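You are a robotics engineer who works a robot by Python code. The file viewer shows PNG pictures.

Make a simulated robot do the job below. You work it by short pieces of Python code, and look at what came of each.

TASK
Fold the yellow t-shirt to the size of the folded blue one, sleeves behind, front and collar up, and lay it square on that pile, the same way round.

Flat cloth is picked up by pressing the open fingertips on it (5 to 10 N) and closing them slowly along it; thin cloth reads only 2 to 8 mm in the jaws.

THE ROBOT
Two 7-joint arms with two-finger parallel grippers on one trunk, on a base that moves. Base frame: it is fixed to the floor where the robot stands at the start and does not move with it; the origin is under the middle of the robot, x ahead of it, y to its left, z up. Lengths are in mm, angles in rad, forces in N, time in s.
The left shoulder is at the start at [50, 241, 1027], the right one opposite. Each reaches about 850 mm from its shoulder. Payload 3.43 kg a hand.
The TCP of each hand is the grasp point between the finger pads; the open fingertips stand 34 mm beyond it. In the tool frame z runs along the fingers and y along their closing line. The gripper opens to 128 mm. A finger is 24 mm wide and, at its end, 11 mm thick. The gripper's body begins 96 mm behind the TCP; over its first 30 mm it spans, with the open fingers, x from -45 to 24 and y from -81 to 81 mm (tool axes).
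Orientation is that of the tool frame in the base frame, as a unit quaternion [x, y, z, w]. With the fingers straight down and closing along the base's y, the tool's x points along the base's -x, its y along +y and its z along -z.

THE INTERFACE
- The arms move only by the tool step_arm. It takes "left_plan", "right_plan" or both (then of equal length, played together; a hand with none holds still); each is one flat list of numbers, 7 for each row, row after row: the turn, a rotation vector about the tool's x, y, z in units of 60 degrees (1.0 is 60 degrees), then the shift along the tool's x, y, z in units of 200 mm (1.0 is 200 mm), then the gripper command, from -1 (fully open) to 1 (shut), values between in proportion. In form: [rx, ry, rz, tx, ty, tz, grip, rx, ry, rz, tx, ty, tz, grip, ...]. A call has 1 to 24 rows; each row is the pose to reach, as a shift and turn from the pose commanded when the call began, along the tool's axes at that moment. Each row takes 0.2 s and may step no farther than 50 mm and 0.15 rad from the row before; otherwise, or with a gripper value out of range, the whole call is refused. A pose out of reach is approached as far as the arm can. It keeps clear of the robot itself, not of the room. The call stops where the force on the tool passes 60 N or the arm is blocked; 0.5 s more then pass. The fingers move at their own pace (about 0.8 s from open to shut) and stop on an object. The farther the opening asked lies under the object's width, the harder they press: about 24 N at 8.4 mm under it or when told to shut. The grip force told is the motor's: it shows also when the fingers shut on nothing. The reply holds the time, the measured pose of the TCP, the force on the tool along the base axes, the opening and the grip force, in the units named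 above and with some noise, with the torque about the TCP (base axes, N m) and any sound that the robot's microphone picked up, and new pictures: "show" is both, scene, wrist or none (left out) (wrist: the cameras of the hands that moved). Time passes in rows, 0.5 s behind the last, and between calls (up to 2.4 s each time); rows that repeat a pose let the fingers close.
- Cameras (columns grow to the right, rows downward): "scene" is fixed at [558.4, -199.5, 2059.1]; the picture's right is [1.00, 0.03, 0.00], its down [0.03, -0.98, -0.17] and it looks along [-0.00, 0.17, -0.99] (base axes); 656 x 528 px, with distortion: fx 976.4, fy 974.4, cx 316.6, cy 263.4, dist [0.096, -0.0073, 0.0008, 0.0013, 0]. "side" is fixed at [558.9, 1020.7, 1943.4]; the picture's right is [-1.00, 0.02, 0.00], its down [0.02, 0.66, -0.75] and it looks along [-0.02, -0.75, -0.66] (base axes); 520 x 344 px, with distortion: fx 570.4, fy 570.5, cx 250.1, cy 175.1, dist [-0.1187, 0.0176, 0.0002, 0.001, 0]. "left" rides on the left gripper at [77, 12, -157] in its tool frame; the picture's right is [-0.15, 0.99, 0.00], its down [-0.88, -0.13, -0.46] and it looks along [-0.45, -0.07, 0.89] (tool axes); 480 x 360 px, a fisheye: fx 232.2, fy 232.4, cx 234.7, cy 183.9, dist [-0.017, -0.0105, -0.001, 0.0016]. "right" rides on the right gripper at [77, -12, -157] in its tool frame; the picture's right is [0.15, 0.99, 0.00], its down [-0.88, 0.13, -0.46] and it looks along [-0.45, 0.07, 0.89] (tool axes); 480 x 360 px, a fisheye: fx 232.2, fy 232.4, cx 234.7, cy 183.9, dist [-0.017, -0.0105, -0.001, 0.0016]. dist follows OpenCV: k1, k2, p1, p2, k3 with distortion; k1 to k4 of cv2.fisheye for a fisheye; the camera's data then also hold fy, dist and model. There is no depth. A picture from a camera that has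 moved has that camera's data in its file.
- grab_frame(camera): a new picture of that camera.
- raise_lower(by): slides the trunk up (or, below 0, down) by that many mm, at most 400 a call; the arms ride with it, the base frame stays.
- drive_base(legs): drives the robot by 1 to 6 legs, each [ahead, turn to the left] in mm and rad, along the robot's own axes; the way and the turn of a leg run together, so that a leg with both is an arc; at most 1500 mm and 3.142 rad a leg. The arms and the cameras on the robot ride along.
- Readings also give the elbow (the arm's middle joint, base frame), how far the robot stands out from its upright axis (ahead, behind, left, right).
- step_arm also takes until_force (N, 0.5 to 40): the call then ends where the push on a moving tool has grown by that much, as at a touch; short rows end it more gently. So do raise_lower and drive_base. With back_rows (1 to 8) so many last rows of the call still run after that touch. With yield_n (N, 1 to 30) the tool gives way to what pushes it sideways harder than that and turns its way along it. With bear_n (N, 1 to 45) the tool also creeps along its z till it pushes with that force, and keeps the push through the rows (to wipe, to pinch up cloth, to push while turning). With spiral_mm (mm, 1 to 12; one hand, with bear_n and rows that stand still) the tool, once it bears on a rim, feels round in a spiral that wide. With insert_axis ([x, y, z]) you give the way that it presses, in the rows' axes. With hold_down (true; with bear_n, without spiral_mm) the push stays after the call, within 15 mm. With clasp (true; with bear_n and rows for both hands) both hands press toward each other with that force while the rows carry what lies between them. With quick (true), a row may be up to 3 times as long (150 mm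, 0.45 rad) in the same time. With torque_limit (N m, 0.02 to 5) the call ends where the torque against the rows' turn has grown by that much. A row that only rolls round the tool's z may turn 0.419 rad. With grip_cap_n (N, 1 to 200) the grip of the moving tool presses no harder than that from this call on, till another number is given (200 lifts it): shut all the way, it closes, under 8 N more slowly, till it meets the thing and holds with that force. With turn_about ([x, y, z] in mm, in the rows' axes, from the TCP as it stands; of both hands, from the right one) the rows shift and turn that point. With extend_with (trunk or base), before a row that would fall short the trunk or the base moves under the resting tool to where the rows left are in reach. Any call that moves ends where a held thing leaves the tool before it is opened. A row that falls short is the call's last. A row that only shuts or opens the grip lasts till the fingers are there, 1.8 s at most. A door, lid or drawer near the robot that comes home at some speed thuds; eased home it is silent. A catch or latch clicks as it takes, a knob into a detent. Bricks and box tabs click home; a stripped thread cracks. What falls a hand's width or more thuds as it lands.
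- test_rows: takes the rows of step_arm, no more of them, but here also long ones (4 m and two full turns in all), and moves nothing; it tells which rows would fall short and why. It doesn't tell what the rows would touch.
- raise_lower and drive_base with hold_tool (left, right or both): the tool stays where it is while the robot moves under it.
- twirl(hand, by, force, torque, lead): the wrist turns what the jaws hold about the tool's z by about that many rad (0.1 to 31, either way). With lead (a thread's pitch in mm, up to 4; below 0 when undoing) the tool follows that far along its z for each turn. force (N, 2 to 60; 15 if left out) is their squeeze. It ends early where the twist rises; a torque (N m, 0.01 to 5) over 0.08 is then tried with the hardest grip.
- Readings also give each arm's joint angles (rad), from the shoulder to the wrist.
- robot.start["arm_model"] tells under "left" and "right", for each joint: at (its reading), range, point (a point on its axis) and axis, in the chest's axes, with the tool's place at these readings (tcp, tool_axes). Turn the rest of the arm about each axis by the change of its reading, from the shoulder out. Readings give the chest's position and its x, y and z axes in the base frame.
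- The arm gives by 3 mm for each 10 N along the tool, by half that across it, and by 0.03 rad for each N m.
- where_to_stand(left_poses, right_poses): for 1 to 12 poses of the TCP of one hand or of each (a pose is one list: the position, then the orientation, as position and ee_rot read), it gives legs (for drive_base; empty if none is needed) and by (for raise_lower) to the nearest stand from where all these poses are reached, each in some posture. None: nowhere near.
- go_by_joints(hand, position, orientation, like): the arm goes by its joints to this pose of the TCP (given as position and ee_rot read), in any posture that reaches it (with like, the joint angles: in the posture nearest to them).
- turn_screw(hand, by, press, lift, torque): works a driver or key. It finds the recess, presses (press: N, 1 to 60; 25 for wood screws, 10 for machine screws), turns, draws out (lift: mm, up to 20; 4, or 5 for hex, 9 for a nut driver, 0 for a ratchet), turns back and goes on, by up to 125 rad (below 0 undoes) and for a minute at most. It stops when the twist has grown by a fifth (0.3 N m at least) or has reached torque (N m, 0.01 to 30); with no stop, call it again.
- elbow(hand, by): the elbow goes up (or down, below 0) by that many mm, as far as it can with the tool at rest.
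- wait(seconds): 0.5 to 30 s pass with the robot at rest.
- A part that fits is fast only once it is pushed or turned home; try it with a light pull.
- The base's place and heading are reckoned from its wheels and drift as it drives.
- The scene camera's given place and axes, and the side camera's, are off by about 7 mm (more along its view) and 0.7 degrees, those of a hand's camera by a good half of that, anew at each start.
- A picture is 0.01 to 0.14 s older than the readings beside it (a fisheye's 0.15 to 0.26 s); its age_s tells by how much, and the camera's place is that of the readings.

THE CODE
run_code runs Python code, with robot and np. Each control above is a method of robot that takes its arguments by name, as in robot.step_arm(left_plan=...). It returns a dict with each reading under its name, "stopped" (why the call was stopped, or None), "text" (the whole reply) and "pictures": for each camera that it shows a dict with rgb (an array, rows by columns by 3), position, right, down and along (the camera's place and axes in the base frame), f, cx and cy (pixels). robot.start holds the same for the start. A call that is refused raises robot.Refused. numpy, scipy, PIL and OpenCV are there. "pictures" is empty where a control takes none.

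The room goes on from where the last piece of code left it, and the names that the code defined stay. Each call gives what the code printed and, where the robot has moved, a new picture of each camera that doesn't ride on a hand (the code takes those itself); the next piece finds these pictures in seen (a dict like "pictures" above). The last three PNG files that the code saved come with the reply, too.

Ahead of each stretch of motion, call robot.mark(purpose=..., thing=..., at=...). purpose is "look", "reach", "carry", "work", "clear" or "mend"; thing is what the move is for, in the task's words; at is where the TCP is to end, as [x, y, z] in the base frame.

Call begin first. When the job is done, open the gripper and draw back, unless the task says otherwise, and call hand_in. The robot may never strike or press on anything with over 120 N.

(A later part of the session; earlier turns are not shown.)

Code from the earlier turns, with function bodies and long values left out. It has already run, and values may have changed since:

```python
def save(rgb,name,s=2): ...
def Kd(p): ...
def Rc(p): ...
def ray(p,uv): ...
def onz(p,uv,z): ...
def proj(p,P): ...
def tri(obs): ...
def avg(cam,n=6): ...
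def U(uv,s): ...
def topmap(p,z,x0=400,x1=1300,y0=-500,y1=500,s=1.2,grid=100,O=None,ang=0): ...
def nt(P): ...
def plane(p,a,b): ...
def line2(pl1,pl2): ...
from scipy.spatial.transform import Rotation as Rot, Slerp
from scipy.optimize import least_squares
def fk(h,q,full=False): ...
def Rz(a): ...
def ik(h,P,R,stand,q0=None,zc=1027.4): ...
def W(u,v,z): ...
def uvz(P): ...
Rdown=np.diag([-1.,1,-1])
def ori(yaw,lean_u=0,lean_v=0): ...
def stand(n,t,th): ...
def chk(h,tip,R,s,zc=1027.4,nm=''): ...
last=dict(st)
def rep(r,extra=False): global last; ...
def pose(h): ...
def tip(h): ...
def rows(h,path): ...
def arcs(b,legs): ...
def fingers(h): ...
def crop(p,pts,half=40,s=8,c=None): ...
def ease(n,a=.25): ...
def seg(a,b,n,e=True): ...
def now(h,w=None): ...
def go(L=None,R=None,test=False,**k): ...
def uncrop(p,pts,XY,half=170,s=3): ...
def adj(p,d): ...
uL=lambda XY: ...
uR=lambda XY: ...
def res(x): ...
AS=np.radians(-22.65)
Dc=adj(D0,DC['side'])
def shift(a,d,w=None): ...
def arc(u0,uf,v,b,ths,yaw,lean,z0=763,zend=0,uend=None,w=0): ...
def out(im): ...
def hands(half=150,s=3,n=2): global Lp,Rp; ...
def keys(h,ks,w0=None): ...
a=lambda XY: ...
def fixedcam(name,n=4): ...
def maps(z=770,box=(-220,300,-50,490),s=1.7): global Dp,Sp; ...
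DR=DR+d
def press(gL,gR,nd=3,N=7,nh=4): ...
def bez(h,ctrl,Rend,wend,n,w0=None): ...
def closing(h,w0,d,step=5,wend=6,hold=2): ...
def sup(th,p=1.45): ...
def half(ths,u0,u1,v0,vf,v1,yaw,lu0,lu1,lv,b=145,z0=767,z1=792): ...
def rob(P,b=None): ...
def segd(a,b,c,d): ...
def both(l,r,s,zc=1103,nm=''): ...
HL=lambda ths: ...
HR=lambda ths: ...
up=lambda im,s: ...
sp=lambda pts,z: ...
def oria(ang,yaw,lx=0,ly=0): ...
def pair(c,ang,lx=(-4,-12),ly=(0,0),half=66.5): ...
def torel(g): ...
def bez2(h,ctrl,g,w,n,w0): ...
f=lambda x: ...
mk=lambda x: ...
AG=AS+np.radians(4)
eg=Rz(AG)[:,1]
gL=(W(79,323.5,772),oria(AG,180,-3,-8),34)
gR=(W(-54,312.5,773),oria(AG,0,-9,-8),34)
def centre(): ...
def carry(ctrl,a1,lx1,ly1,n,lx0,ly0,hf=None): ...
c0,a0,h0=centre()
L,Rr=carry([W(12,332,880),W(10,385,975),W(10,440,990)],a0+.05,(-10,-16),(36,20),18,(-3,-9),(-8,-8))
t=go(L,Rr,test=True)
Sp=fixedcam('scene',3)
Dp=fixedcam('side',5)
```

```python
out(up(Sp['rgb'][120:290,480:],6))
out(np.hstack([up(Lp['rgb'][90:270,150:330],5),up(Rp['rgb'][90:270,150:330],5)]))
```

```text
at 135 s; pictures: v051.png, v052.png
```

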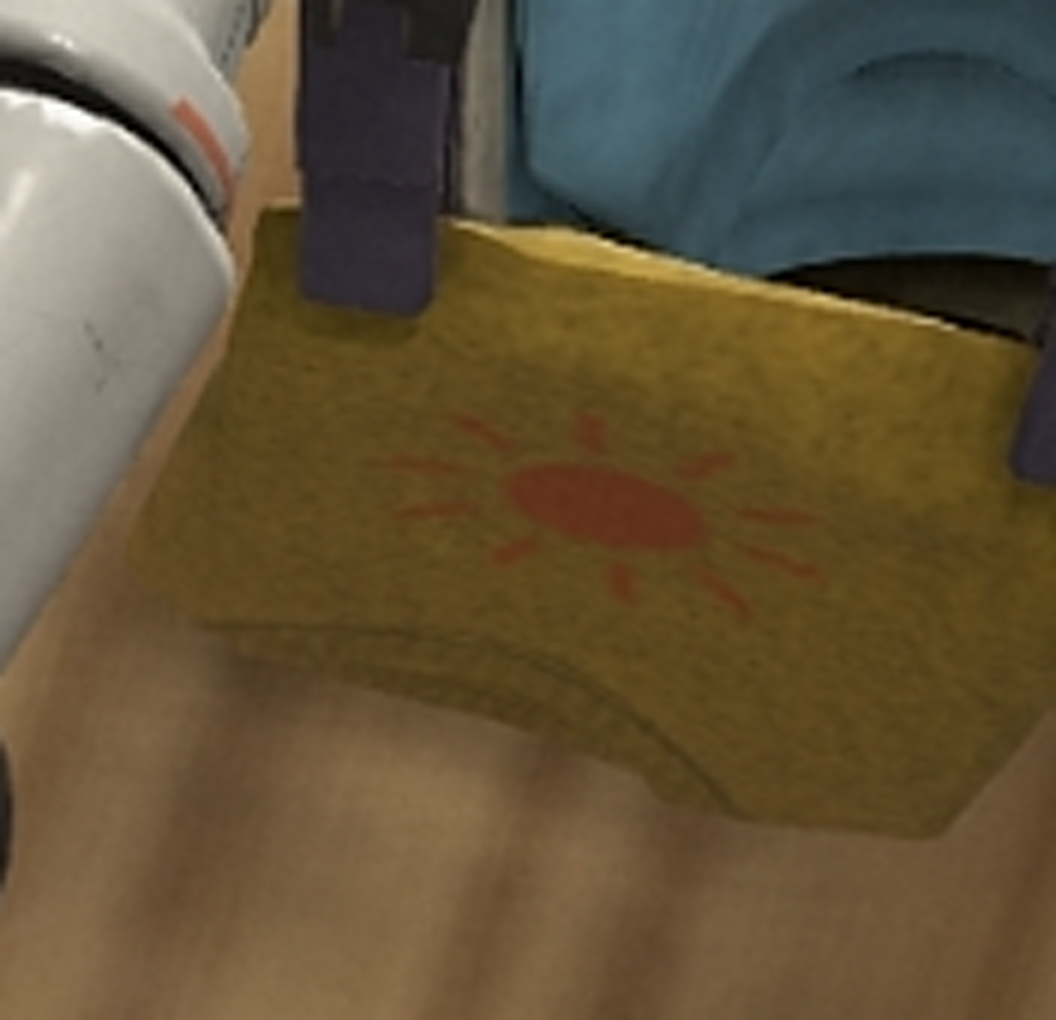

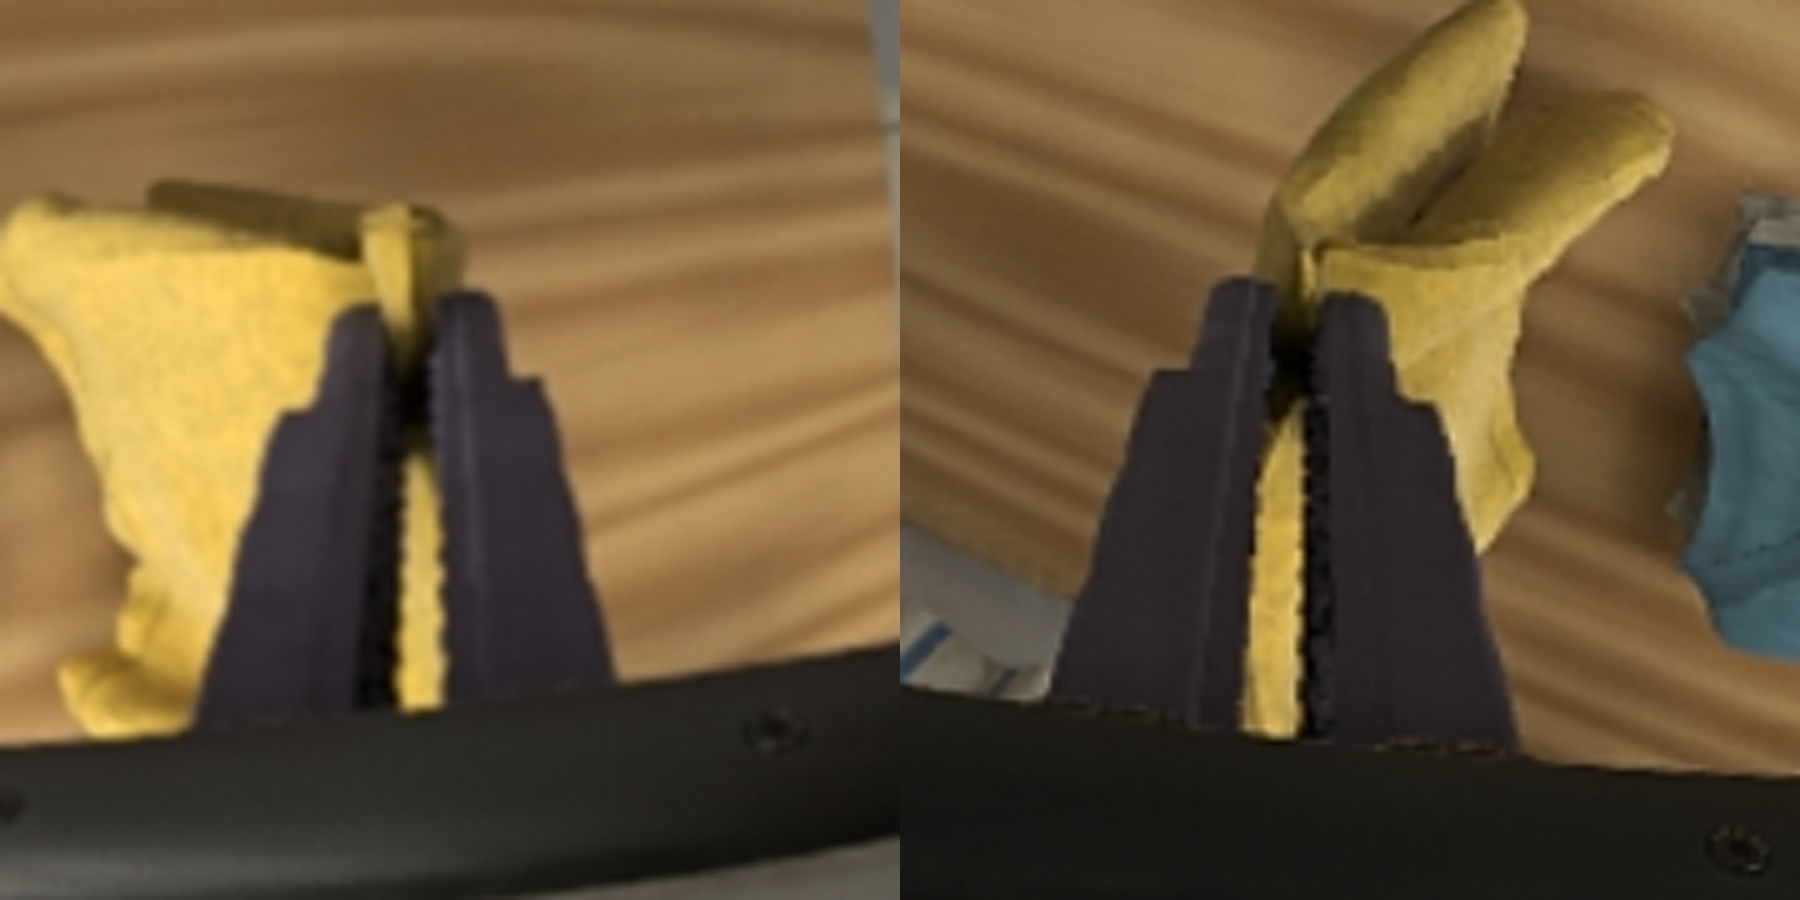

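```python
dd=lambda p:(Dp,U(p,5)+[0,120]);ll=lambda p:(Lp,U(p,5)+[150,90]);rr=lambda p:(Rp,U((p[0]-900,p[1]),5)+[150,90]);ss=lambda p:(Sp,U(p,6)+[480,120])
for nm,o in[('hem near',[dd((665,838)),rr((1668,130)),ll((70,690))]),('hem far',[dd((388,750)),ll((8,225)),rr((1532,475))]),('sh near',[dd((742,780)),rr((1522,10)),ss((132,555))]),('sh far',[ss((940,835)),ll((150,190))]),
            ('blue collar near',[rr((1687,356)),(Dc,U((770,268),8)+[0,260])])]:
    X,e=tri(o);print(nm,uvz(X),X,e)
FL,FR=fingers('left'),fingers('right')
l3=lambda p:(Lp,uncrop(Lp,FL,p));r3=lambda p:(Rp,uncrop(Rp,FR,(p[0]-1020,p[1])))
for nm,o in[('tip near',[l3((205,583)),r3((1765,513))]),('tip far',[l3((106,423)),r3((1763,640))]),('sh near',[l3((213,660)),r3((1803,455))])]:
    X,e=tri(o);print(nm,X,e)
print('fixed: tips',np.array([920.8,165.6])+DR[:2],np.array([1022.6,165.3])+DR[:2],'sh',np.array([881.5,190])+DR[:2])
print(centre())
box=(-200,200,-200,200)
out(np.hstack([topmap(p,793,*box,2.0,50,np.array([972.,273,0]),0) for p in(Lp,Rp)]))
```

```text
hem near [[-43.8 477.8 797.7]] [836.5 153.2 797.7] [7.7, 4.3, 4.4]
hem far [[111.3 480.6 802.2]] [980.8  96.  802.2] [2.5, 6.6, 8.2]
sh near [[-60.2 419.2 785.6]] [798.9 105.5 785.6] [2.2, 6.4, 4.6]
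sh far [[119.7 423.7 794.9]] [966.6  40.3 794.9] [0.3, 0.3]
blue collar near [[ 32.2 520.3 792.8]] [923.1 163.1 792.8] [2.3, 2.3]
tip near [926.8 160.2 790.3] [1.6, 1.6]
tip far [1026.9  161.6  790.9] [2.4, 2.4]
sh near [888.4 181.1 786.3] [1.8, 1.8]
fixed: tips [921.5 162.1] [1023.3  161.8] sh [882.2 186.5]
(array([872.6,  98.1, 987. ]), np.float64(-0.279827743005401), np.float64(66.48027489724008))
at 135 s; pictures: v053.png
```

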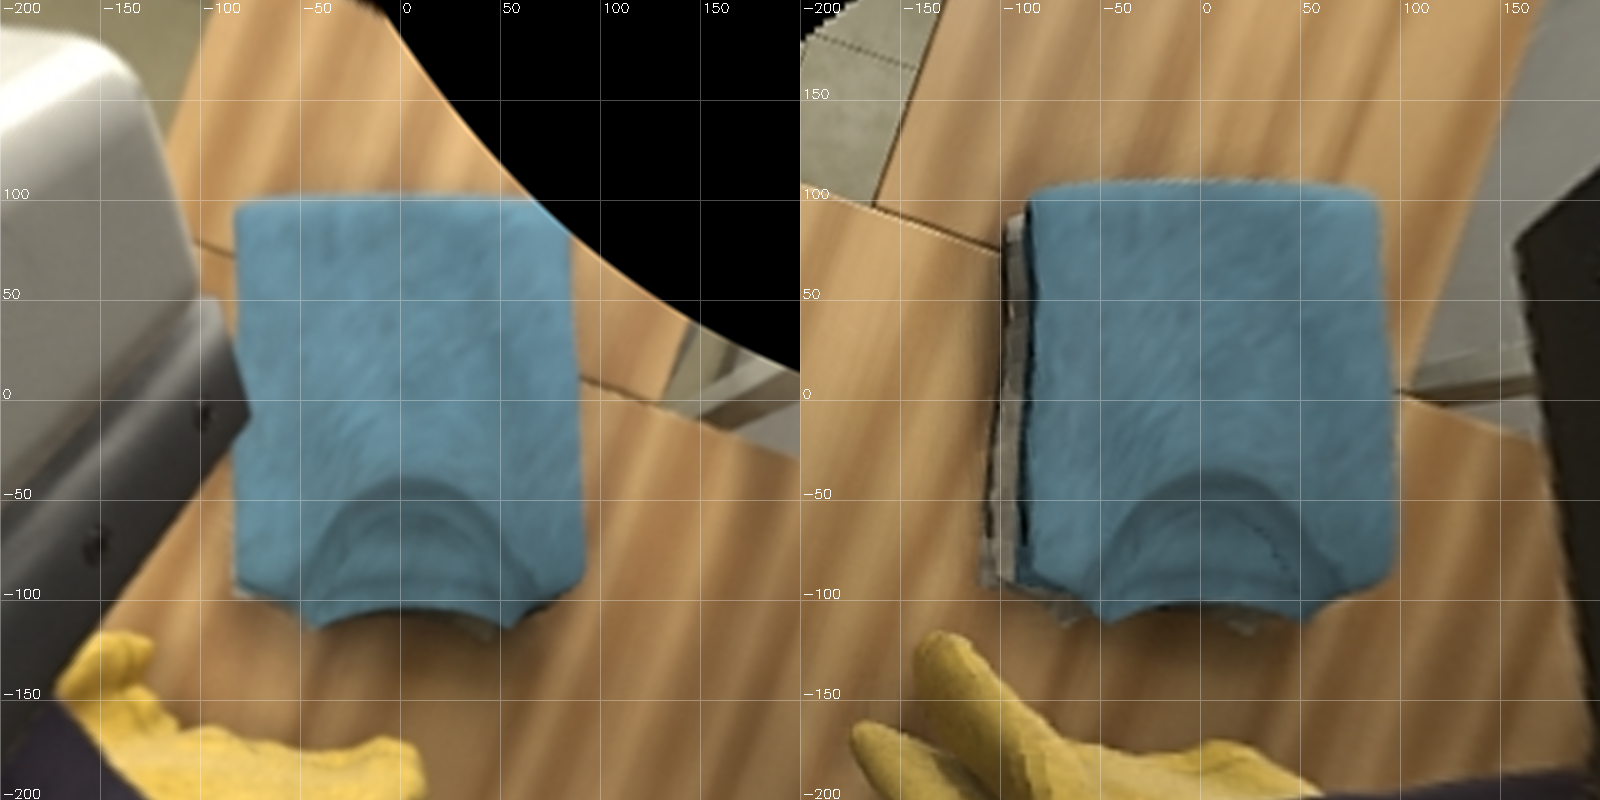

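```python
def oria(ang,yaw,lx=0,ly=0):
    ex,ey=Rz(ang)[:,0],Rz(ang)[:,1]
    return Rot.from_rotvec(-np.radians(ly)*ex).as_matrix()@Rot.from_rotvec(np.radians(lx)*ey).as_matrix()@Rz(ang+np.radians(yaw))@Rdown
AP=np.radians(.8);LX=(-4,-10)
stages={'now':(( tip('left'),pose('left')[1]),(tip('right'),pose('right')[1])),'H2':pair((977,127,982),AP,LX,(36,22)),'A ':pair((976,240,955),AP,LX,(34,20)),'B ':pair((975,330,865),AP,LX,(28,14)),'E ':pair((974,366,806),AP,LX,(26,12)),'S ':pair((974,400,815),AP,LX,(18,3))}
for th in(20,24,28):
    print(th)
    for k,(l,r) in stages.items(): both(l,r,stand(335.5,348,th),nm=' '+k)
```

```text
20
 now l e0 d525 q[1.9, 0.1, -1.7, 1.2, -0.8, 1.0, 0.6] | r e0 d389 q[2.2, 0.3, -1.8, 1.9, -1.2, 1.8, -1.3] gap 156 camx 248 wz 1230
 H2 l e0 d587 q[1.8, 0.0, -1.7, 0.7, -0.8, 1.2, 0.6] | r e0 d465 q[2.1, 0.2, -1.9, 1.5, -1.3, 1.7, -2.0] gap 146 camx 343 wz 1229
 A  l e0 d559 q[1.8, 0.3, -1.8, 1.0, -0.8, 1.2, 0.6] | r e0 d521 q[2.0, -0.1, -1.9, 1.2, -1.3, 1.7, -1.9] gap 139 camx 344 wz 1205
 B  l e0 d548 q[1.7, 0.5, -1.9, 1.0, -0.9, 1.1, 0.4] | r e0 d556 q[1.8, -0.4, -1.9, 1.0, -1.4, 1.6, -1.9] gap 130 camx 346 wz 1123
 E  l e0 d551 q[1.6, 0.5, -1.9, 1.0, -1.0, 1.1, 0.4] | r e11 d560 q[1.5, -0.4, -1.6, 1.0, -1.9, 1.7, -1.9] gap 142 camx 345 wz 1068
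 S  l e0 d549 q[1.7, 0.5, -2.0, 1.0, -1.0, 1.1, 0.4] | r e7 d561 q[1.5, -0.4, -1.6, 0.9, -1.8, 1.5, -1.8] gap 141 camx 346 wz 1081
24
 now l e0 d541 q[1.9, 0.0, -1.7, 1.1, -0.8, 1.1, 0.6] | r e0 d374 q[2.2, 0.3, -1.8, 2.0, -1.2, 1.8, -1.3] gap 152 camx 247 wz 1230
 H2 l e0 d603 q[1.8, -0.2, -1.7, 0.5, -0.9, 1.3, 0.5] | r e0 d450 q[2.2, 0.3, -1.9, 1.6, -1.3, 1.7, -1.9] gap 134 camx 339 wz 1229
 A  l e0 d576 q[1.8, 0.2, -1.8, 0.8, -0.8, 1.2, 0.5] | r e0 d506 q[2.1, -0.0, -1.9, 1.3, -1.3, 1.7, -1.9] gap 132 camx 348 wz 1205
 B  l e0 d565 q[1.7, 0.3, -1.8, 0.9, -0.9, 1.2, 0.4] | r e0 d542 q[1.9, -0.3, -1.9, 1.1, -1.3, 1.5, -1.8] gap 123 camx 354 wz 1123
 E  l e0 d567 q[1.6, 0.4, -1.9, 0.9, -0.9, 1.1, 0.3] | r e0 d562 q[1.7, -0.4, -1.9, 0.9, -1.5, 1.5, -1.8] gap 117 camx 356 wz 1066
 S  l e0 d566 q[1.7, 0.4, -1.9, 0.9, -1.0, 1.2, 0.4] | r e0 d556 q[1.8, -0.3, -1.9, 1.0, -1.4, 1.3, -1.8] gap 123 camx 357 wz 1081
28
 now l e0 d557 q[1.9, -0.1, -1.7, 1.0, -0.8, 1.1, 0.5] | r e0 d360 q[2.2, 0.4, -1.8, 2.0, -1.1, 1.8, -1.2] gap 147 camx 244 wz 1230
 H2 l e6 d611 q[1.7, -0.4, -1.6, 0.2, -0.9, 1.4, 0.4] | r e0 d434 q[2.2, 0.4, -1.9, 1.7, -1.3, 1.7, -1.9] gap 121 camx 333 wz 1229
 A  l e0 d593 q[1.7, 0.0, -1.7, 0.6, -0.8, 1.3, 0.4] | r e0 d491 q[2.1, 0.1, -1.9, 1.4, -1.3, 1.7, -1.8] gap 123 camx 350 wz 1205
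 B  l e0 d583 q[1.7, 0.2, -1.8, 0.7, -0.9, 1.2, 0.3] | r e0 d527 q[1.9, -0.2, -1.9, 1.2, -1.3, 1.5, -1.7] gap 113 camx 361 wz 1123
 E  l e0 d584 q[1.6, 0.2, -1.8, 0.7, -1.0, 1.2, 0.2] | r e0 d548 q[1.8, -0.3, -2.0, 1.1, -1.4, 1.4, -1.7] gap 106 camx 365 wz 1066
 S  l e0 d583 q[1.6, 0.2, -1.9, 0.7, -1.0, 1.2, 0.3] | r e0 d542 q[1.8, -0.2, -2.0, 1.1, -1.4, 1.3, -1.7] gap 113 camx 367 wz 1081
at 135 s; pictures: none, as the robot has not moved
```

```python
r=rep(robot.drive_base(legs=[[0,0.36],[26,0.15]],hold_tool='both'));bb=r['robot x, y, heading'];print(nt([bb[0],bb[1],0]),np.degrees(bb[2]+.3236))
from scipy.interpolate import PchipInterpolator as PI
def lay(ks,n,e=True):
    "ks: x,y,z,ang,lxL,lxR,lyL,lyR for the middle of the two hands"
    ks=np.array(ks,float);s=np.r_[0,np.cumsum(np.linalg.norm(np.diff(ks[:,:3],axis=0),axis=1))];f=PI(s/s[-1],ks);L=[];R=[]
    for t in (ease(n,.3) if e else np.arange(1,n+1)/n):
        k=f(min(t,1));l,r=pair(k[:3],k[3],k[4:6],k[6:8],HF);L.append((*l,0));R.append((*r,0))
    return L,R
c0,a0,h0=centre();HF=66.;print(c0,a0,h0)
k0=[*c0,a0,-10,-16,36,20]
kH=[977,118,986,AP,-4,-10,36,22]
rest=[[977,180,973,AP,-4,-10,36,22],[976,240,955,AP,-4,-10,34,20],[975.5,290,915,AP,-4,-10,31,16],[975,330,865,AP,-4,-10,28,12],[974.5,355,826,AP,-4,-10,26,9],[974,366,808,AP,-4,-10,25,8]]
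go(*lay([k0,kH]+rest,24),test=True)
Sp=fixedcam('scene',3);Dp=fixedcam('side',5);hands(170,2)
out(np.hstack([topmap(p,793,*box,2.0,50,np.array([972.,273,0]),0) for p in(Lp,Rp)]))
```

```text
t 141.1 stopped stopped in leg 2: the robot was blocked (the scanner: something stands in the base's way); the commanded pose is now the measured one base [443.8, 224.3, 0.082] chest z 1103.1
  left tip uvz [ 75.8 453.5 987.8] F [-2.1, -1.8, 1.8] w 7.0 gf 9.7 q [1.578, 0.035, -1.237, 1.216, -1.384, 1.306, 0.82] elb [785.0, 491.0, 1112.0]
  right tip uvz [-56.9 436.7 985.9] F [1.2, 0.6, -0.7] w 6.8 gf 7.9 q [2.323, 0.305, -1.871, 2.002, -1.089, 1.688, -1.299] elb [746.0, -64.0, 1305.0]
[[349.4 353.8   0. ]] 23.23916817050619
[873.1 102.5 986.9] -0.26917591797157653 66.86219500108767
every row is in reach
at 141 s; pictures: scene, side, v054.png, v055.png
```

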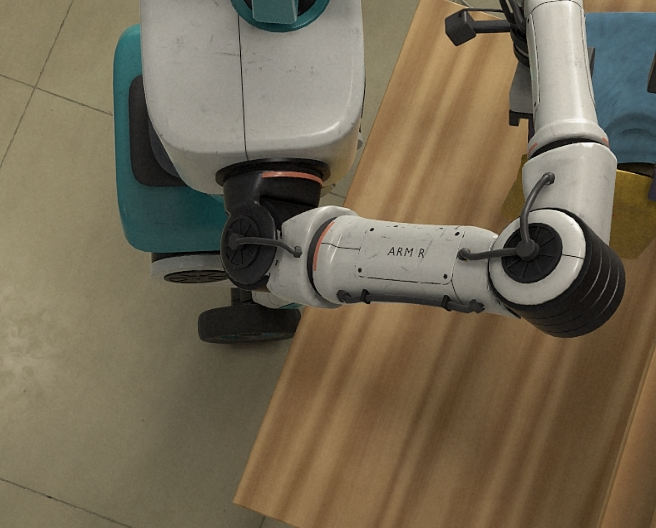

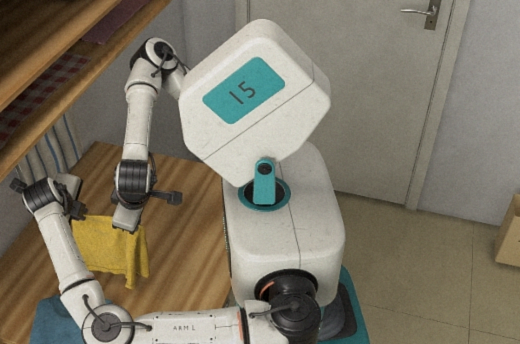

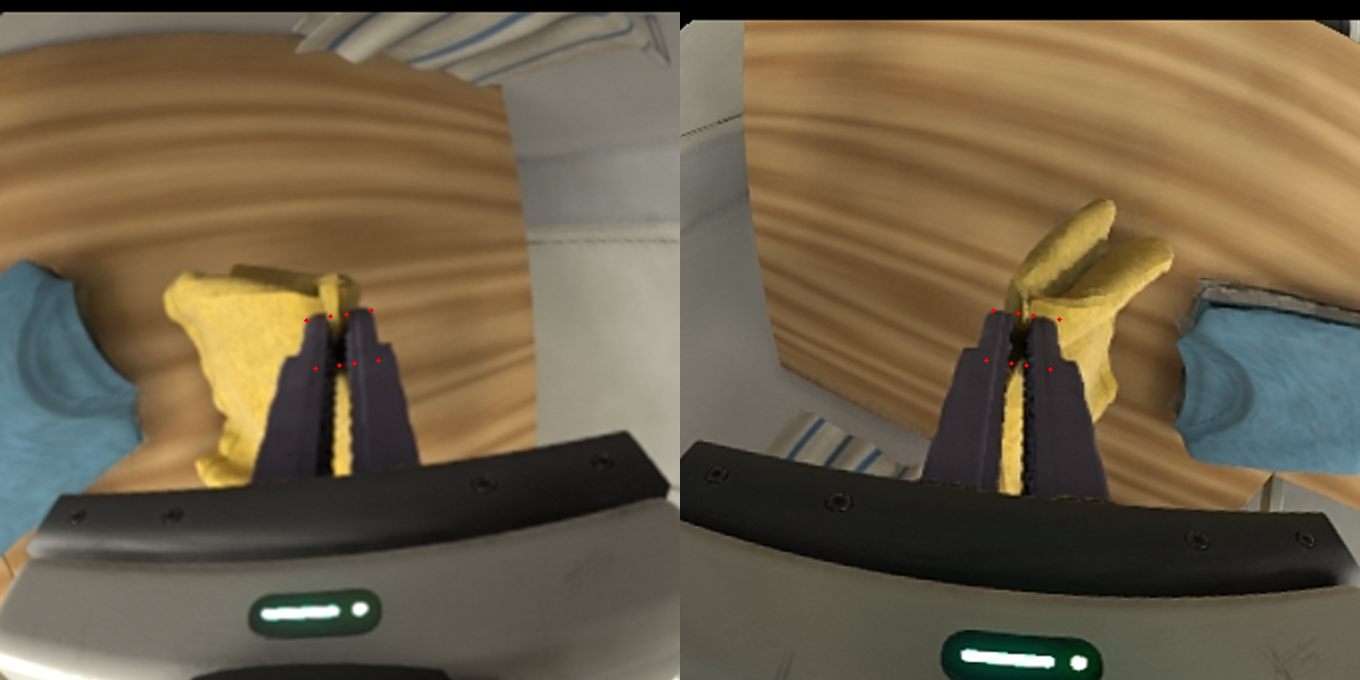

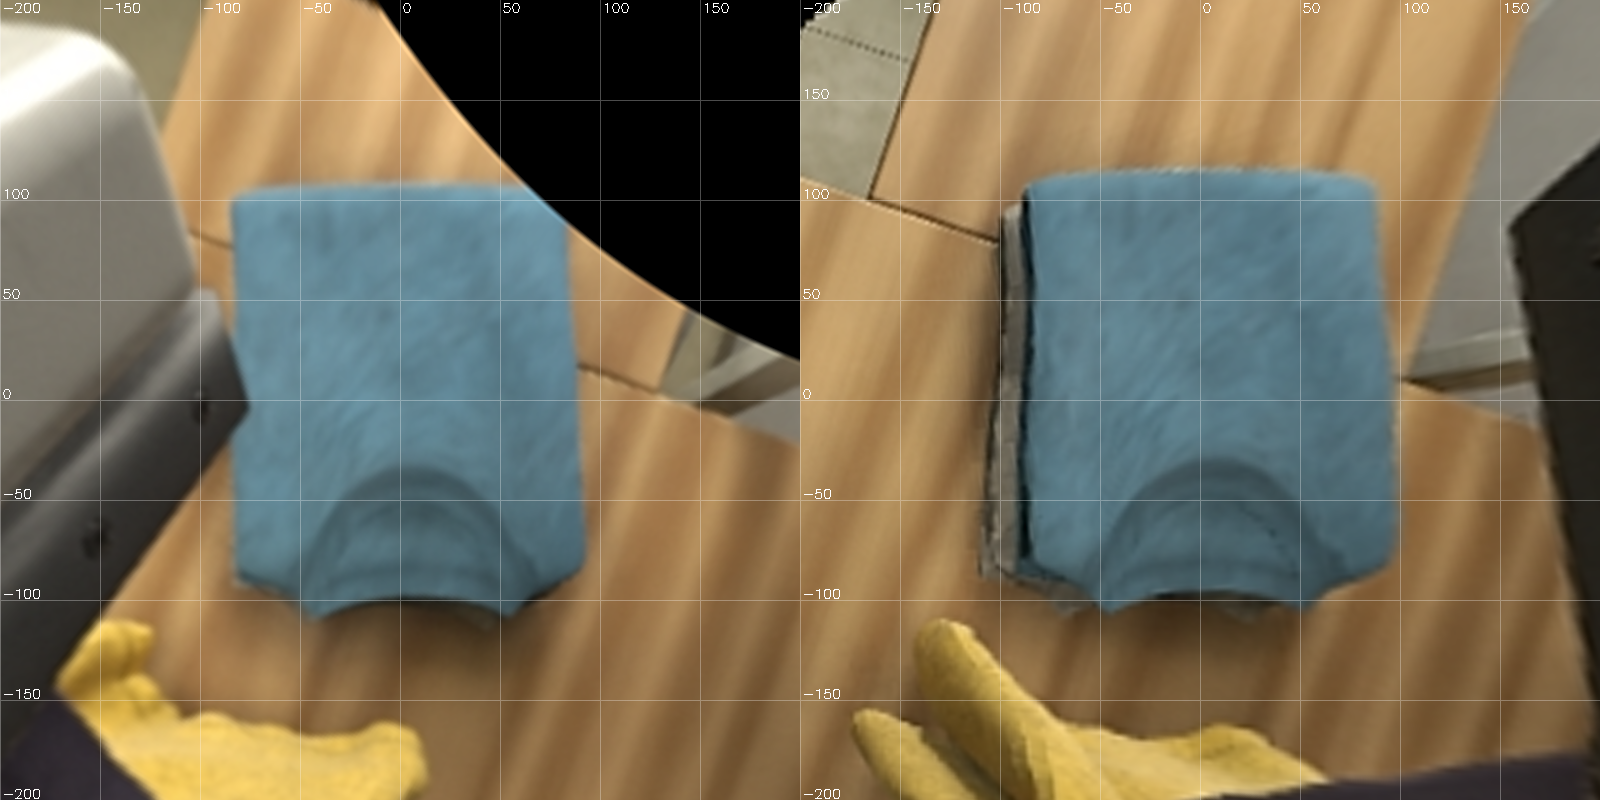

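```python
def ikd(h,P,R,stand,q0,zc):
    Rb=Rz(stand[2]);o=np.array([stand[0],stand[1],zc]);Pl=Rb.T@(P-o);Rl=Rb.T@R;q=np.array(q0,float)
    def e(q):
        T,A=fk(h,q);return np.r_[T-Pl,200*Rot.from_matrix(A@Rl.T).as_rotvec()]
    for i in range(12):
        r=e(q)
        if np.linalg.norm(r)<.05:break
        J=np.array([(e(q+1e-5*np.eye(7)[j])-r)/1e-5 for j in range(7)]).T;q=q-np.linalg.pinv(J)@r
    return q
def clear(h,q,stand,zc,sn=803,sz=1310):
    T,A,p=fk(h,q,True);Rb=Rz(stand[2]);p=p@Rb.T+[stand[0],stand[1],zc]
    S,E,Wr=p[1],p[3],p[5];ax=np.cross(E-S,Wr-E);ax/=np.linalg.norm(ax);a=(E-S)/np.linalg.norm(E-S);b_=np.cross(ax,a)
    th=np.linspace(0,2*np.pi,36)[:,None];pts=np.vstack([E+s*ax+56*(np.cos(th)*a+np.sin(th)*b_) for s in(-58,0,58)])
    def d(P):
        N=nt(P);dn=sn-N[:,0];dz=sz-N[:,2]
        return np.where((dn<0)&(dz<0),np.maximum(dn,dz),np.hypot(np.maximum(dn,0),np.maximum(dz,0))).min()
    return round(d(pts)),round(d(E+(Wr-E)*np.linspace(.15,1,12)[:,None])-50),nt(E)[0].round()
bb=np.array(last['robot x, y, heading']);cp=np.array(last['chest position']);ca=np.array(last['chest axes']);print(bb,cp,np.arctan2(ca[0][1],ca[0][0]))
sb=(cp[0],cp[1],np.arctan2(ca[0][1],ca[0][0]));qr=np.array(last['right_joint angles']);print('now',clear('right',qr,sb,cp[2]),fk('right',qr)[0]@Rz(sb[2]).T+cp,last['right_position'])
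def sim(path,q,h='right',zc=None,every=2):
    for i,(T,R,w) in enumerate(path):
        q=ikd(h,T-34*R[:,2],R,sb,q,cp[2] if zc is None else zc)
        if i%every==0 or i==len(path)-1: print(i,clear(h,q,sb,cp[2] if zc is None else zc),np.round(q,2).tolist())
    return q
L,Rr=lay([k0,kH]+rest,24);sim(Rr,qr)
# swivel circle at the present pose
def swivel(q,dz,h='right'):
    T0,A0,p0=fk(h,q,True)
    def f(x):
        T,A,p=fk(h,x,True);return np.r_[T-T0,200*Rot.from_matrix(A@A0.T).as_rotvec(),p[3][2]-p0[3][2]-dz]
    return least_squares(f,q).x
for dz in(60,40,20,-20,-40,-60,-80,-110,-140): q=swivel(qr,dz);print('swivel',dz,clear('right',q,sb,cp[2]),np.round(q,2).tolist())
```

```text
[443.8 224.3   0.1] [ 445.4  227.7 1103.1] 0.08580705069201328
now (13, 39, array([ 727.,  177., 1305.])) [ 802.2  133.6 1016.4] [802.8, 133.7, 1016.6]
0 (18, 36, array([ 730.,  173., 1301.])) [2.31, 0.32, -1.87, 1.99, -1.11, 1.69, -1.38]
2 (20, 27, array([ 738.,  169., 1292.])) [2.28, 0.34, -1.89, 1.92, -1.17, 1.71, -1.53]
4 (10, 20, array([ 747.,  170., 1280.])) [2.23, 0.35, -1.91, 1.8, -1.24, 1.72, -1.74]
6 (8, 18, array([ 751.,  180., 1273.])) [2.19, 0.33, -1.91, 1.7, -1.27, 1.72, -1.88]
8 (13, 24, array([ 747.,  216., 1269.])) [2.16, 0.21, -1.9, 1.61, -1.26, 1.71, -1.85]
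10 (26, 38, array([ 738.,  261., 1260.])) [2.12, 0.07, -1.89, 1.49, -1.25, 1.71, -1.83]
12 (41, 52, array([ 730.,  293., 1248.])) [2.08, -0.04, -1.88, 1.38, -1.25, 1.68, -1.81]
14 (58, 69, array([ 726.,  316., 1230.])) [2.02, -0.11, -1.89, 1.31, -1.27, 1.62, -1.78]
16 (65, 88, array([ 723.,  335., 1209.])) [1.95, -0.17, -1.9, 1.26, -1.3, 1.54, -1.76]
18 (76, 109, array([ 720.,  349., 1187.])) [1.88, -0.22, -1.93, 1.21, -1.33, 1.47, -1.73]
20 (88, 126, array([ 718.,  359., 1170.])) [1.82, -0.25, -1.95, 1.17, -1.36, 1.41, -1.72]
22 (98, 138, array([ 715.,  365., 1159.])) [1.79, -0.28, -1.96, 1.14, -1.38, 1.38, -1.72]
23 (101, 141, array([ 714.,  367., 1156.])) [1.78, -0.28, -1.97, 1.13, -1.38, 1.37, -1.72]
swivel 60 (68, 98, array([ 656.,  189., 1365.])) [2.62, 0.17, -2.16, 2.0, -0.88, 1.41, -1.48]
swivel 40 (38, 73, array([ 685.,  182., 1345.])) [2.51, 0.23, -2.05, 2.0, -0.97, 1.51, -1.4]
swivel 20 (14, 54, array([ 708.,  178., 1325.])) [2.41, 0.27, -1.96, 2.0, -1.03, 1.6, -1.35]
swivel -20 (15, 31, array([ 743.,  177., 1285.])) [2.24, 0.33, -1.79, 2.0, -1.14, 1.77, -1.26]
swivel -40 (16, 31, array([ 756.,  178., 1265.])) [2.15, 0.34, -1.7, 2.0, -1.18, 1.84, -1.23]
swivel -60 (11, 36, array([ 767.,  181., 1245.])) [2.07, 0.35, -1.62, 2.0, -1.22, 1.92, -1.19]
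swivel -80 (10, 46, array([ 776.,  185., 1225.])) [1.99, 0.35, -1.55, 2.0, -1.26, 1.99, -1.17]
swivel -110 (41, 66, array([ 786.,  192., 1195.])) [1.87, 0.34, -1.43, 2.0, -1.31, 2.1, -1.13]
swivel -140 (71, 87, array([ 793.,  201., 1165.])) [1.76, 0.32, -1.32, 2.0, -1.36, 2.21, -1.1]
at 141 s; pictures: none, as the robot has not moved
```

```python
Y=5.5
kH=[976.5,118+Y,986,AP,-4,-10,36,28]
rest=[[976.5,180+Y,973,AP,-4,-10,36,26],[976,240+Y,955,AP,-4,-10,34,21],[975,290+Y,915,AP,-4,-10,31,16],[974.5,330+Y,865,AP,-4,-10,28,12],[974,355+Y,826,AP,-4,-10,26,9],[973.5,366+Y,808,AP,-4,-10,25,8]]
L,Rr=lay([k0,kH]+rest,24)
for dz in(40,55):
    print('swivel',dz);sim(Rr,swivel(qr,dz),every=3)
print('left');sim(L,np.array(last['left_joint angles']),'left',every=4)
```

```text
swivel 40
0 (33, 68, array([ 690.,  181., 1341.])) [2.49, 0.24, -2.06, 1.98, -0.99, 1.53, -1.48]
3 (17, 48, array([ 706.,  194., 1325.])) [2.41, 0.22, -2.1, 1.83, -1.07, 1.58, -1.72]
6 (7, 35, array([ 716.,  220., 1309.])) [2.33, 0.16, -2.12, 1.65, -1.13, 1.63, -1.93]
9 (20, 47, array([ 709.,  270., 1294.])) [2.27, -0.0, -2.08, 1.49, -1.1, 1.62, -1.9]
12 (41, 60, array([ 702.,  307., 1275.])) [2.2, -0.12, -2.04, 1.35, -1.08, 1.57, -1.87]
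15 (66, 78, array([ 701.,  336., 1246.])) [2.1, -0.21, -2.04, 1.26, -1.1, 1.47, -1.82]
18 (87, 104, array([ 698.,  361., 1213.])) [1.99, -0.29, -2.08, 1.18, -1.14, 1.36, -1.78]
21 (107, 125, array([ 696.,  374., 1188.])) [1.91, -0.34, -2.11, 1.13, -1.18, 1.28, -1.76]
23 (112, 133, array([ 694.,  379., 1180.])) [1.88, -0.35, -2.12, 1.11, -1.18, 1.26, -1.76]
swivel 55
0 (54, 86, array([ 669.,  186., 1356.])) [2.57, 0.2, -2.13, 1.98, -0.93, 1.45, -1.53]
3 (34, 60, array([ 688.,  200., 1340.])) [2.48, 0.18, -2.17, 1.83, -1.01, 1.51, -1.76]
6 (21, 41, array([ 701.,  226., 1322.])) [2.39, 0.12, -2.2, 1.65, -1.07, 1.56, -1.97]
9 (28, 55, array([ 695.,  275., 1306.])) [2.32, -0.03, -2.15, 1.49, -1.03, 1.56, -1.93]
12 (38, 66, array([ 690.,  310., 1286.])) [2.25, -0.15, -2.11, 1.35, -1.01, 1.52, -1.9]
15 (60, 80, array([ 690.,  339., 1257.])) [2.15, -0.24, -2.11, 1.26, -1.02, 1.42, -1.85]
18 (89, 104, array([ 689.,  364., 1223.])) [2.04, -0.32, -2.14, 1.18, -1.06, 1.31, -1.81]
21 (105, 124, array([ 687.,  378., 1198.])) [1.95, -0.36, -2.18, 1.13, -1.09, 1.23, -1.78]
23 (112, 131, array([ 685.,  383., 1190.])) [1.93, -0.38, -2.19, 1.11, -1.09, 1.21, -1.78]
left
0 (214, 58, array([ 588.,  714., 1113.])) [1.58, 0.03, -1.24, 1.2, -1.39, 1.3, 0.88]
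4 (200, 56, array([ 597.,  685., 1125.])) [1.62, -0.07, -1.24, 0.84, -1.37, 1.34, 0.79]
8 (210, 63, array([ 589.,  711., 1120.])) [1.6, 0.02, -1.23, 0.82, -1.36, 1.37, 0.74]
12 (246, 83, array([ 557.,  772., 1102.])) [1.55, 0.24, -1.23, 0.99, -1.36, 1.41, 0.68]
16 (279, 135, array([ 532.,  803., 1077.])) [1.46, 0.37, -1.27, 1.06, -1.4, 1.4, 0.6]
20 (305, 190, array([ 517.,  815., 1054.])) [1.38, 0.43, -1.31, 1.06, -1.45, 1.35, 0.52]
23 (312, 208, array([ 513.,  818., 1046.])) [1.36, 0.45, -1.33, 1.06, -1.46, 1.33, 0.49]
at 141 s; pictures: none, as the robot has not moved
```

```python
kH[7]=22;rest[0][7]=22;rest[1][7]=20
L,Rr=lay([k0,kH]+rest,24);ql=np.array(last['left_joint angles'])
for dz in(-70,):
    q=qr.copy();q2=ql.copy()
    for z in np.linspace(0,dz,5)[1:]:
        q=ikd('right',*pose('right'),sb,q,cp[2]+z);q2=ikd('left',*pose('left'),sb,q2,cp[2]+z);print('trunk',z,clear('right',q,sb,cp[2]+z),np.round(q,2).tolist())
    sim(Rr,q,zc=cp[2]+dz,every=3);print('left');sim(L,q2,'left',zc=cp[2]+dz,every=3)
```

```text
trunk -17.5 (23, 45, array([ 723.,  172., 1293.])) [2.35, 0.31, -1.85, 1.98, -1.06, 1.72, -1.33]
trunk -35.0 (34, 52, array([ 718.,  169., 1281.])) [2.37, 0.32, -1.83, 1.95, -1.04, 1.76, -1.35]
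trunk -52.5 (45, 60, array([ 713.,  166., 1268.])) [2.4, 0.32, -1.81, 1.91, -1.01, 1.79, -1.38]
trunk -70.0 (57, 69, array([ 709.,  163., 1255.])) [2.42, 0.32, -1.79, 1.88, -0.99, 1.83, -1.41]
0 (54, 66, array([ 712.,  161., 1252.])) [2.4, 0.33, -1.79, 1.86, -1.02, 1.84, -1.48]
3 (50, 59, array([ 727.,  163., 1236.])) [2.34, 0.35, -1.81, 1.74, -1.13, 1.85, -1.73]
6 (57, 45, array([ 736.,  182., 1223.])) [2.27, 0.3, -1.83, 1.57, -1.21, 1.86, -1.97]
9 (67, 68, array([ 726.,  242., 1218.])) [2.22, 0.11, -1.82, 1.42, -1.19, 1.85, -1.93]
12 (86, 91, array([ 713.,  294., 1202.])) [2.17, -0.06, -1.81, 1.25, -1.19, 1.81, -1.9]
15 (97, 115, array([ 709.,  325., 1178.])) [2.08, -0.16, -1.82, 1.18, -1.21, 1.71, -1.85]
18 (113, 143, array([ 708.,  347., 1149.])) [1.99, -0.23, -1.84, 1.14, -1.26, 1.58, -1.8]
21 (129, 163, array([ 707.,  359., 1128.])) [1.92, -0.27, -1.87, 1.12, -1.29, 1.5, -1.77]
23 (135, 170, array([ 706.,  363., 1121.])) [1.9, -0.28, -1.88, 1.1, -1.3, 1.48, -1.76]
left
0 (235, 58, array([ 589.,  699., 1084.])) [1.71, -0.02, -1.18, 1.08, -1.32, 1.4, 0.88]
3 (225, 56, array([ 595.,  674., 1094.])) [1.74, -0.1, -1.19, 0.81, -1.32, 1.44, 0.8]
6 (213, 56, array([ 599.,  640., 1107.])) [1.79, -0.2, -1.18, 0.44, -1.32, 1.48, 0.67]
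9 (239, 69, array([ 584.,  712., 1086.])) [1.72, 0.03, -1.18, 0.74, -1.32, 1.49, 0.72]
12 (263, 83, array([ 564.,  757., 1072.])) [1.67, 0.19, -1.19, 0.88, -1.32, 1.52, 0.69]
15 (290, 120, array([ 545.,  789., 1050.])) [1.61, 0.31, -1.22, 0.98, -1.35, 1.52, 0.65]
18 (316, 165, array([ 528.,  809., 1027.])) [1.53, 0.4, -1.26, 1.04, -1.39, 1.49, 0.59]
21 (332, 198, array([ 519.,  818., 1012.])) [1.48, 0.44, -1.28, 1.07, -1.42, 1.46, 0.56]
23 (337, 208, array([ 516.,  820., 1008.])) [1.47, 0.45, -1.29, 1.07, -1.43, 1.45, 0.54]
at 141 s; pictures: none, as the robot has not moved
```

```python
r=rep(robot.raise_lower(by=-60,hold_tool='both'))
cp=np.array(last['chest position']);print('elbow clearance',clear('right',np.array(last['right_joint angles']),sb,cp[2]))
c0,a0,h0=centre();k0=[*c0,a0,-10,-16,36,20]
t=go(*lay([k0,kH]+rest,24),test=True)
L,Rr=lay([k0,[940,108,992,(a0+2*AP)/3,-6,-12,36,21],kH],14)
sim(Rr,np.array(last['right_joint angles']),every=4)
if r['stopped'] is None and 'every row' in t['text'] and last['right_elbow'][2]<1275:
    go(L,Rr)
Sp=fixedcam('scene',3);Dp=fixedcam('side',5);hands(170,2)
out(up(Dp['rgb'][150:,0:220],5))
```

```text
t 143.0 stopped None base [443.8, 224.3, 0.082] chest z 1044.9
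  left tip uvz [ 75.5 453.7 987.7] F [-1.7, -2.0, 2.2] w 7.0 gf 9.6 q [1.684, -0.003, -1.182, 1.124, -1.328, 1.395, 0.822] elb [782.0, 479.0, 1087.0]
  right tip uvz [-56.7 436.9 986.6] F [0.2, -0.7, -0.4] w 6.8 gf 7.9 q [2.407, 0.321, -1.806, 1.899, -1.005, 1.805, -1.393] elb [727.0, -70.0, 1264.0]
elbow clearance (48, 63, array([ 711.,  165., 1265.]))
every row is in reach
0 (50, 62, array([ 713.,  163., 1263.])) [2.4, 0.33, -1.8, 1.9, -1.02, 1.81, -1.44]
4 (44, 55, array([ 723.,  160., 1253.])) [2.36, 0.35, -1.81, 1.82, -1.09, 1.83, -1.61]
8 (43, 50, array([ 732.,  165., 1242.])) [2.31, 0.35, -1.83, 1.71, -1.16, 1.84, -1.81]
12 (48, 46, array([ 738.,  182., 1233.])) [2.26, 0.3, -1.84, 1.6, -1.21, 1.84, -1.94]
13 (49, 46, array([ 738.,  184., 1232.])) [2.26, 0.3, -1.84, 1.59, -1.21, 1.84, -1.95]
t 147.1 stopped None base [443.8, 224.3, 0.082] chest z 1043.3
  left tip uvz [157.7 530.4 985.9] F [-1.7, -2.6, 2.8] w 7.0 gf 9.4 q [1.765, -0.171, -1.19, 0.511, -1.323, 1.461, 0.688] elb [775.0, 427.0, 1109.0]
  right tip uvz [ 37.2 478.1 985.9] F [-1.4, -1.1, -1.4] w 6.8 gf 8.0 q [2.34, 0.274, -1.95, 1.587, -1.14, 1.756, -1.991] elb [744.0, -55.0, 1249.0]
at 148 s; pictures: scene, side, v056.png, v057.png
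```

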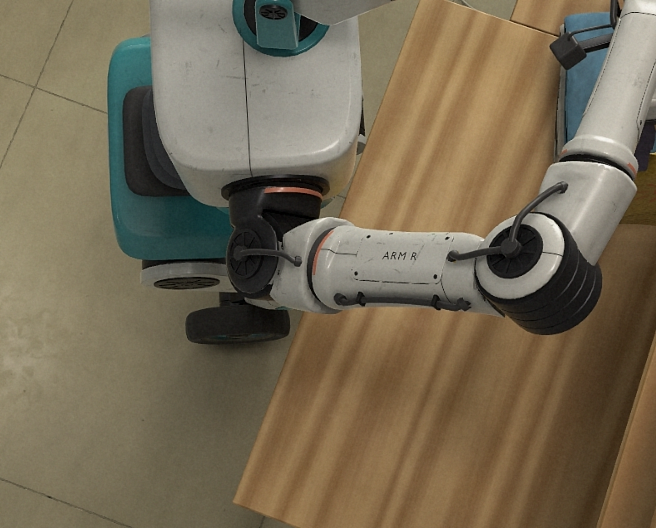

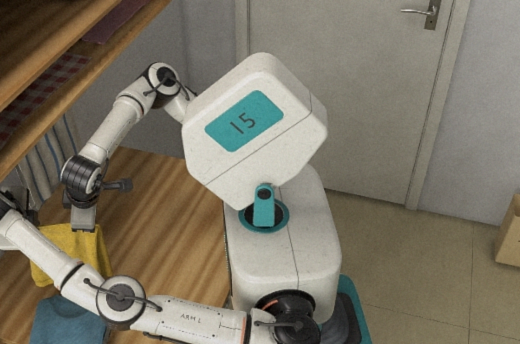

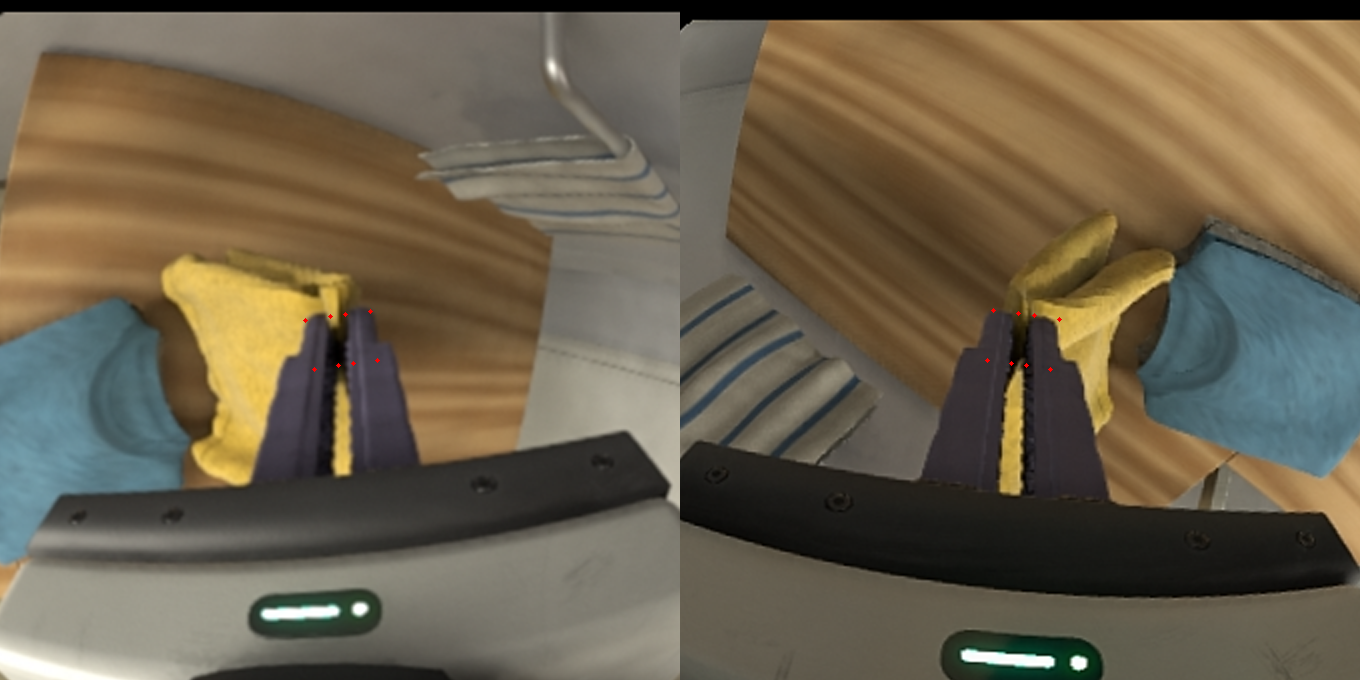

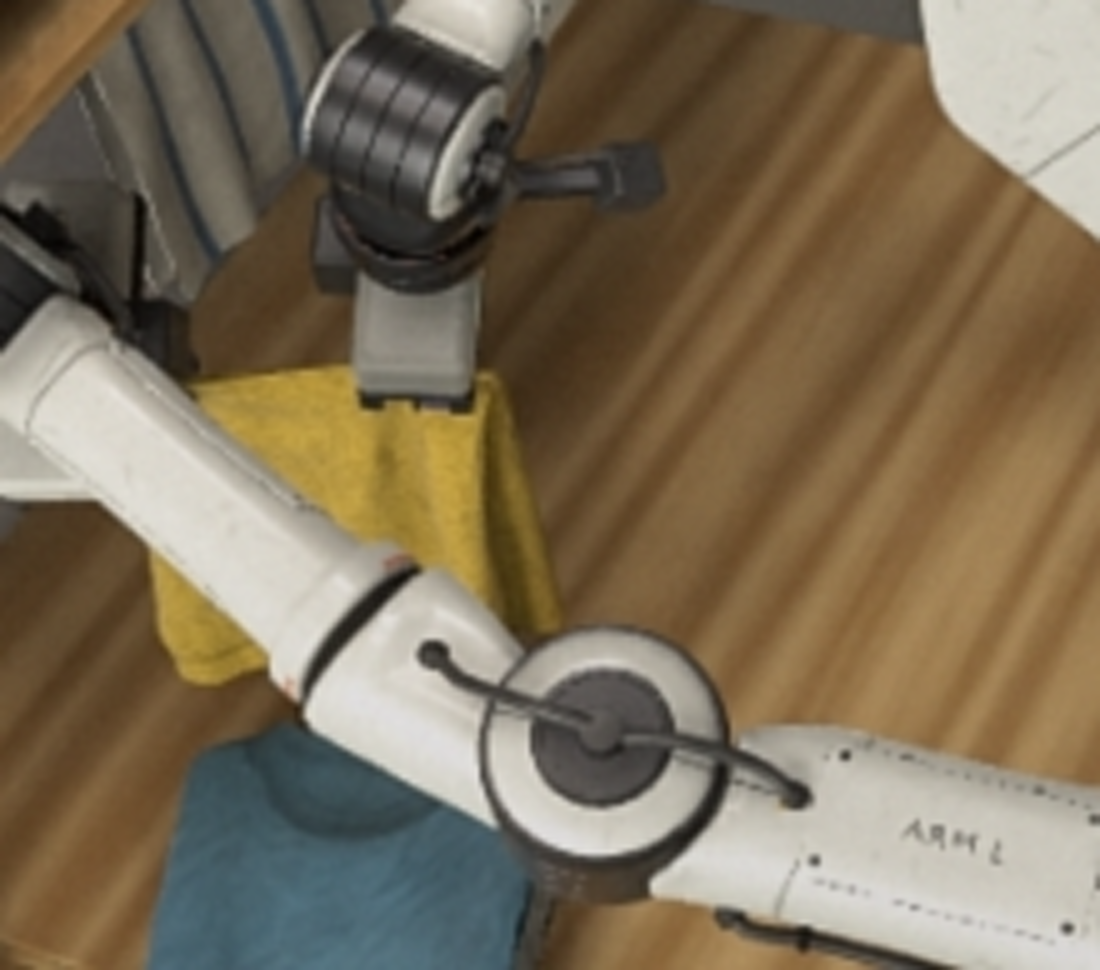

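```python
FL,FR=fingers('left'),fingers('right')
l2=lambda p:(Lp,uncrop(Lp,FL,p,170,2));r2=lambda p:(Rp,uncrop(Rp,FR,(p[0]-680,p[1]),170,2))
for nm,o in[('hem near',[l2((195,450)),r2((1172,264))]),('hem far',[l2((165,280)),r2((1112,418))]),('blue tip far',[l2((160,328)),r2((1138,375))]),('blue sh far',[l2((122,299)),r2((1146,417))])]:
    print(nm,*tri(o))
print('sh near',onz(*r2((1112,213)),786),'sh far',onz(*l2((230,252)),792))
print('hem outer',onz(*r2((1150,251)),797),onz(*l2((186,255)),800))
out(np.hstack([topmap(p,794,-200,200,-250,150,2.0,50,np.array([972.,273,0]),0) for p in(Lp,Rp)]))
```

```text
hem near [920.2 165.8 789.5] [1.5, 1.5]
hem far [1069.6  159.2  813.2] [2.7, 2.7]
blue tip far [1031.3  167.1  788.9] [3.0, 3.0]
blue sh far [1064.   190.3  799.2] [0.7, 0.7]
sh near [[895.7 109.2 786. ]] sh far [[1076.5   93.6  792. ]]
hem outer [[913.3 148.  797. ]] [[1083.3  133.1  800. ]]
at 148 s; pictures: v058.png
```

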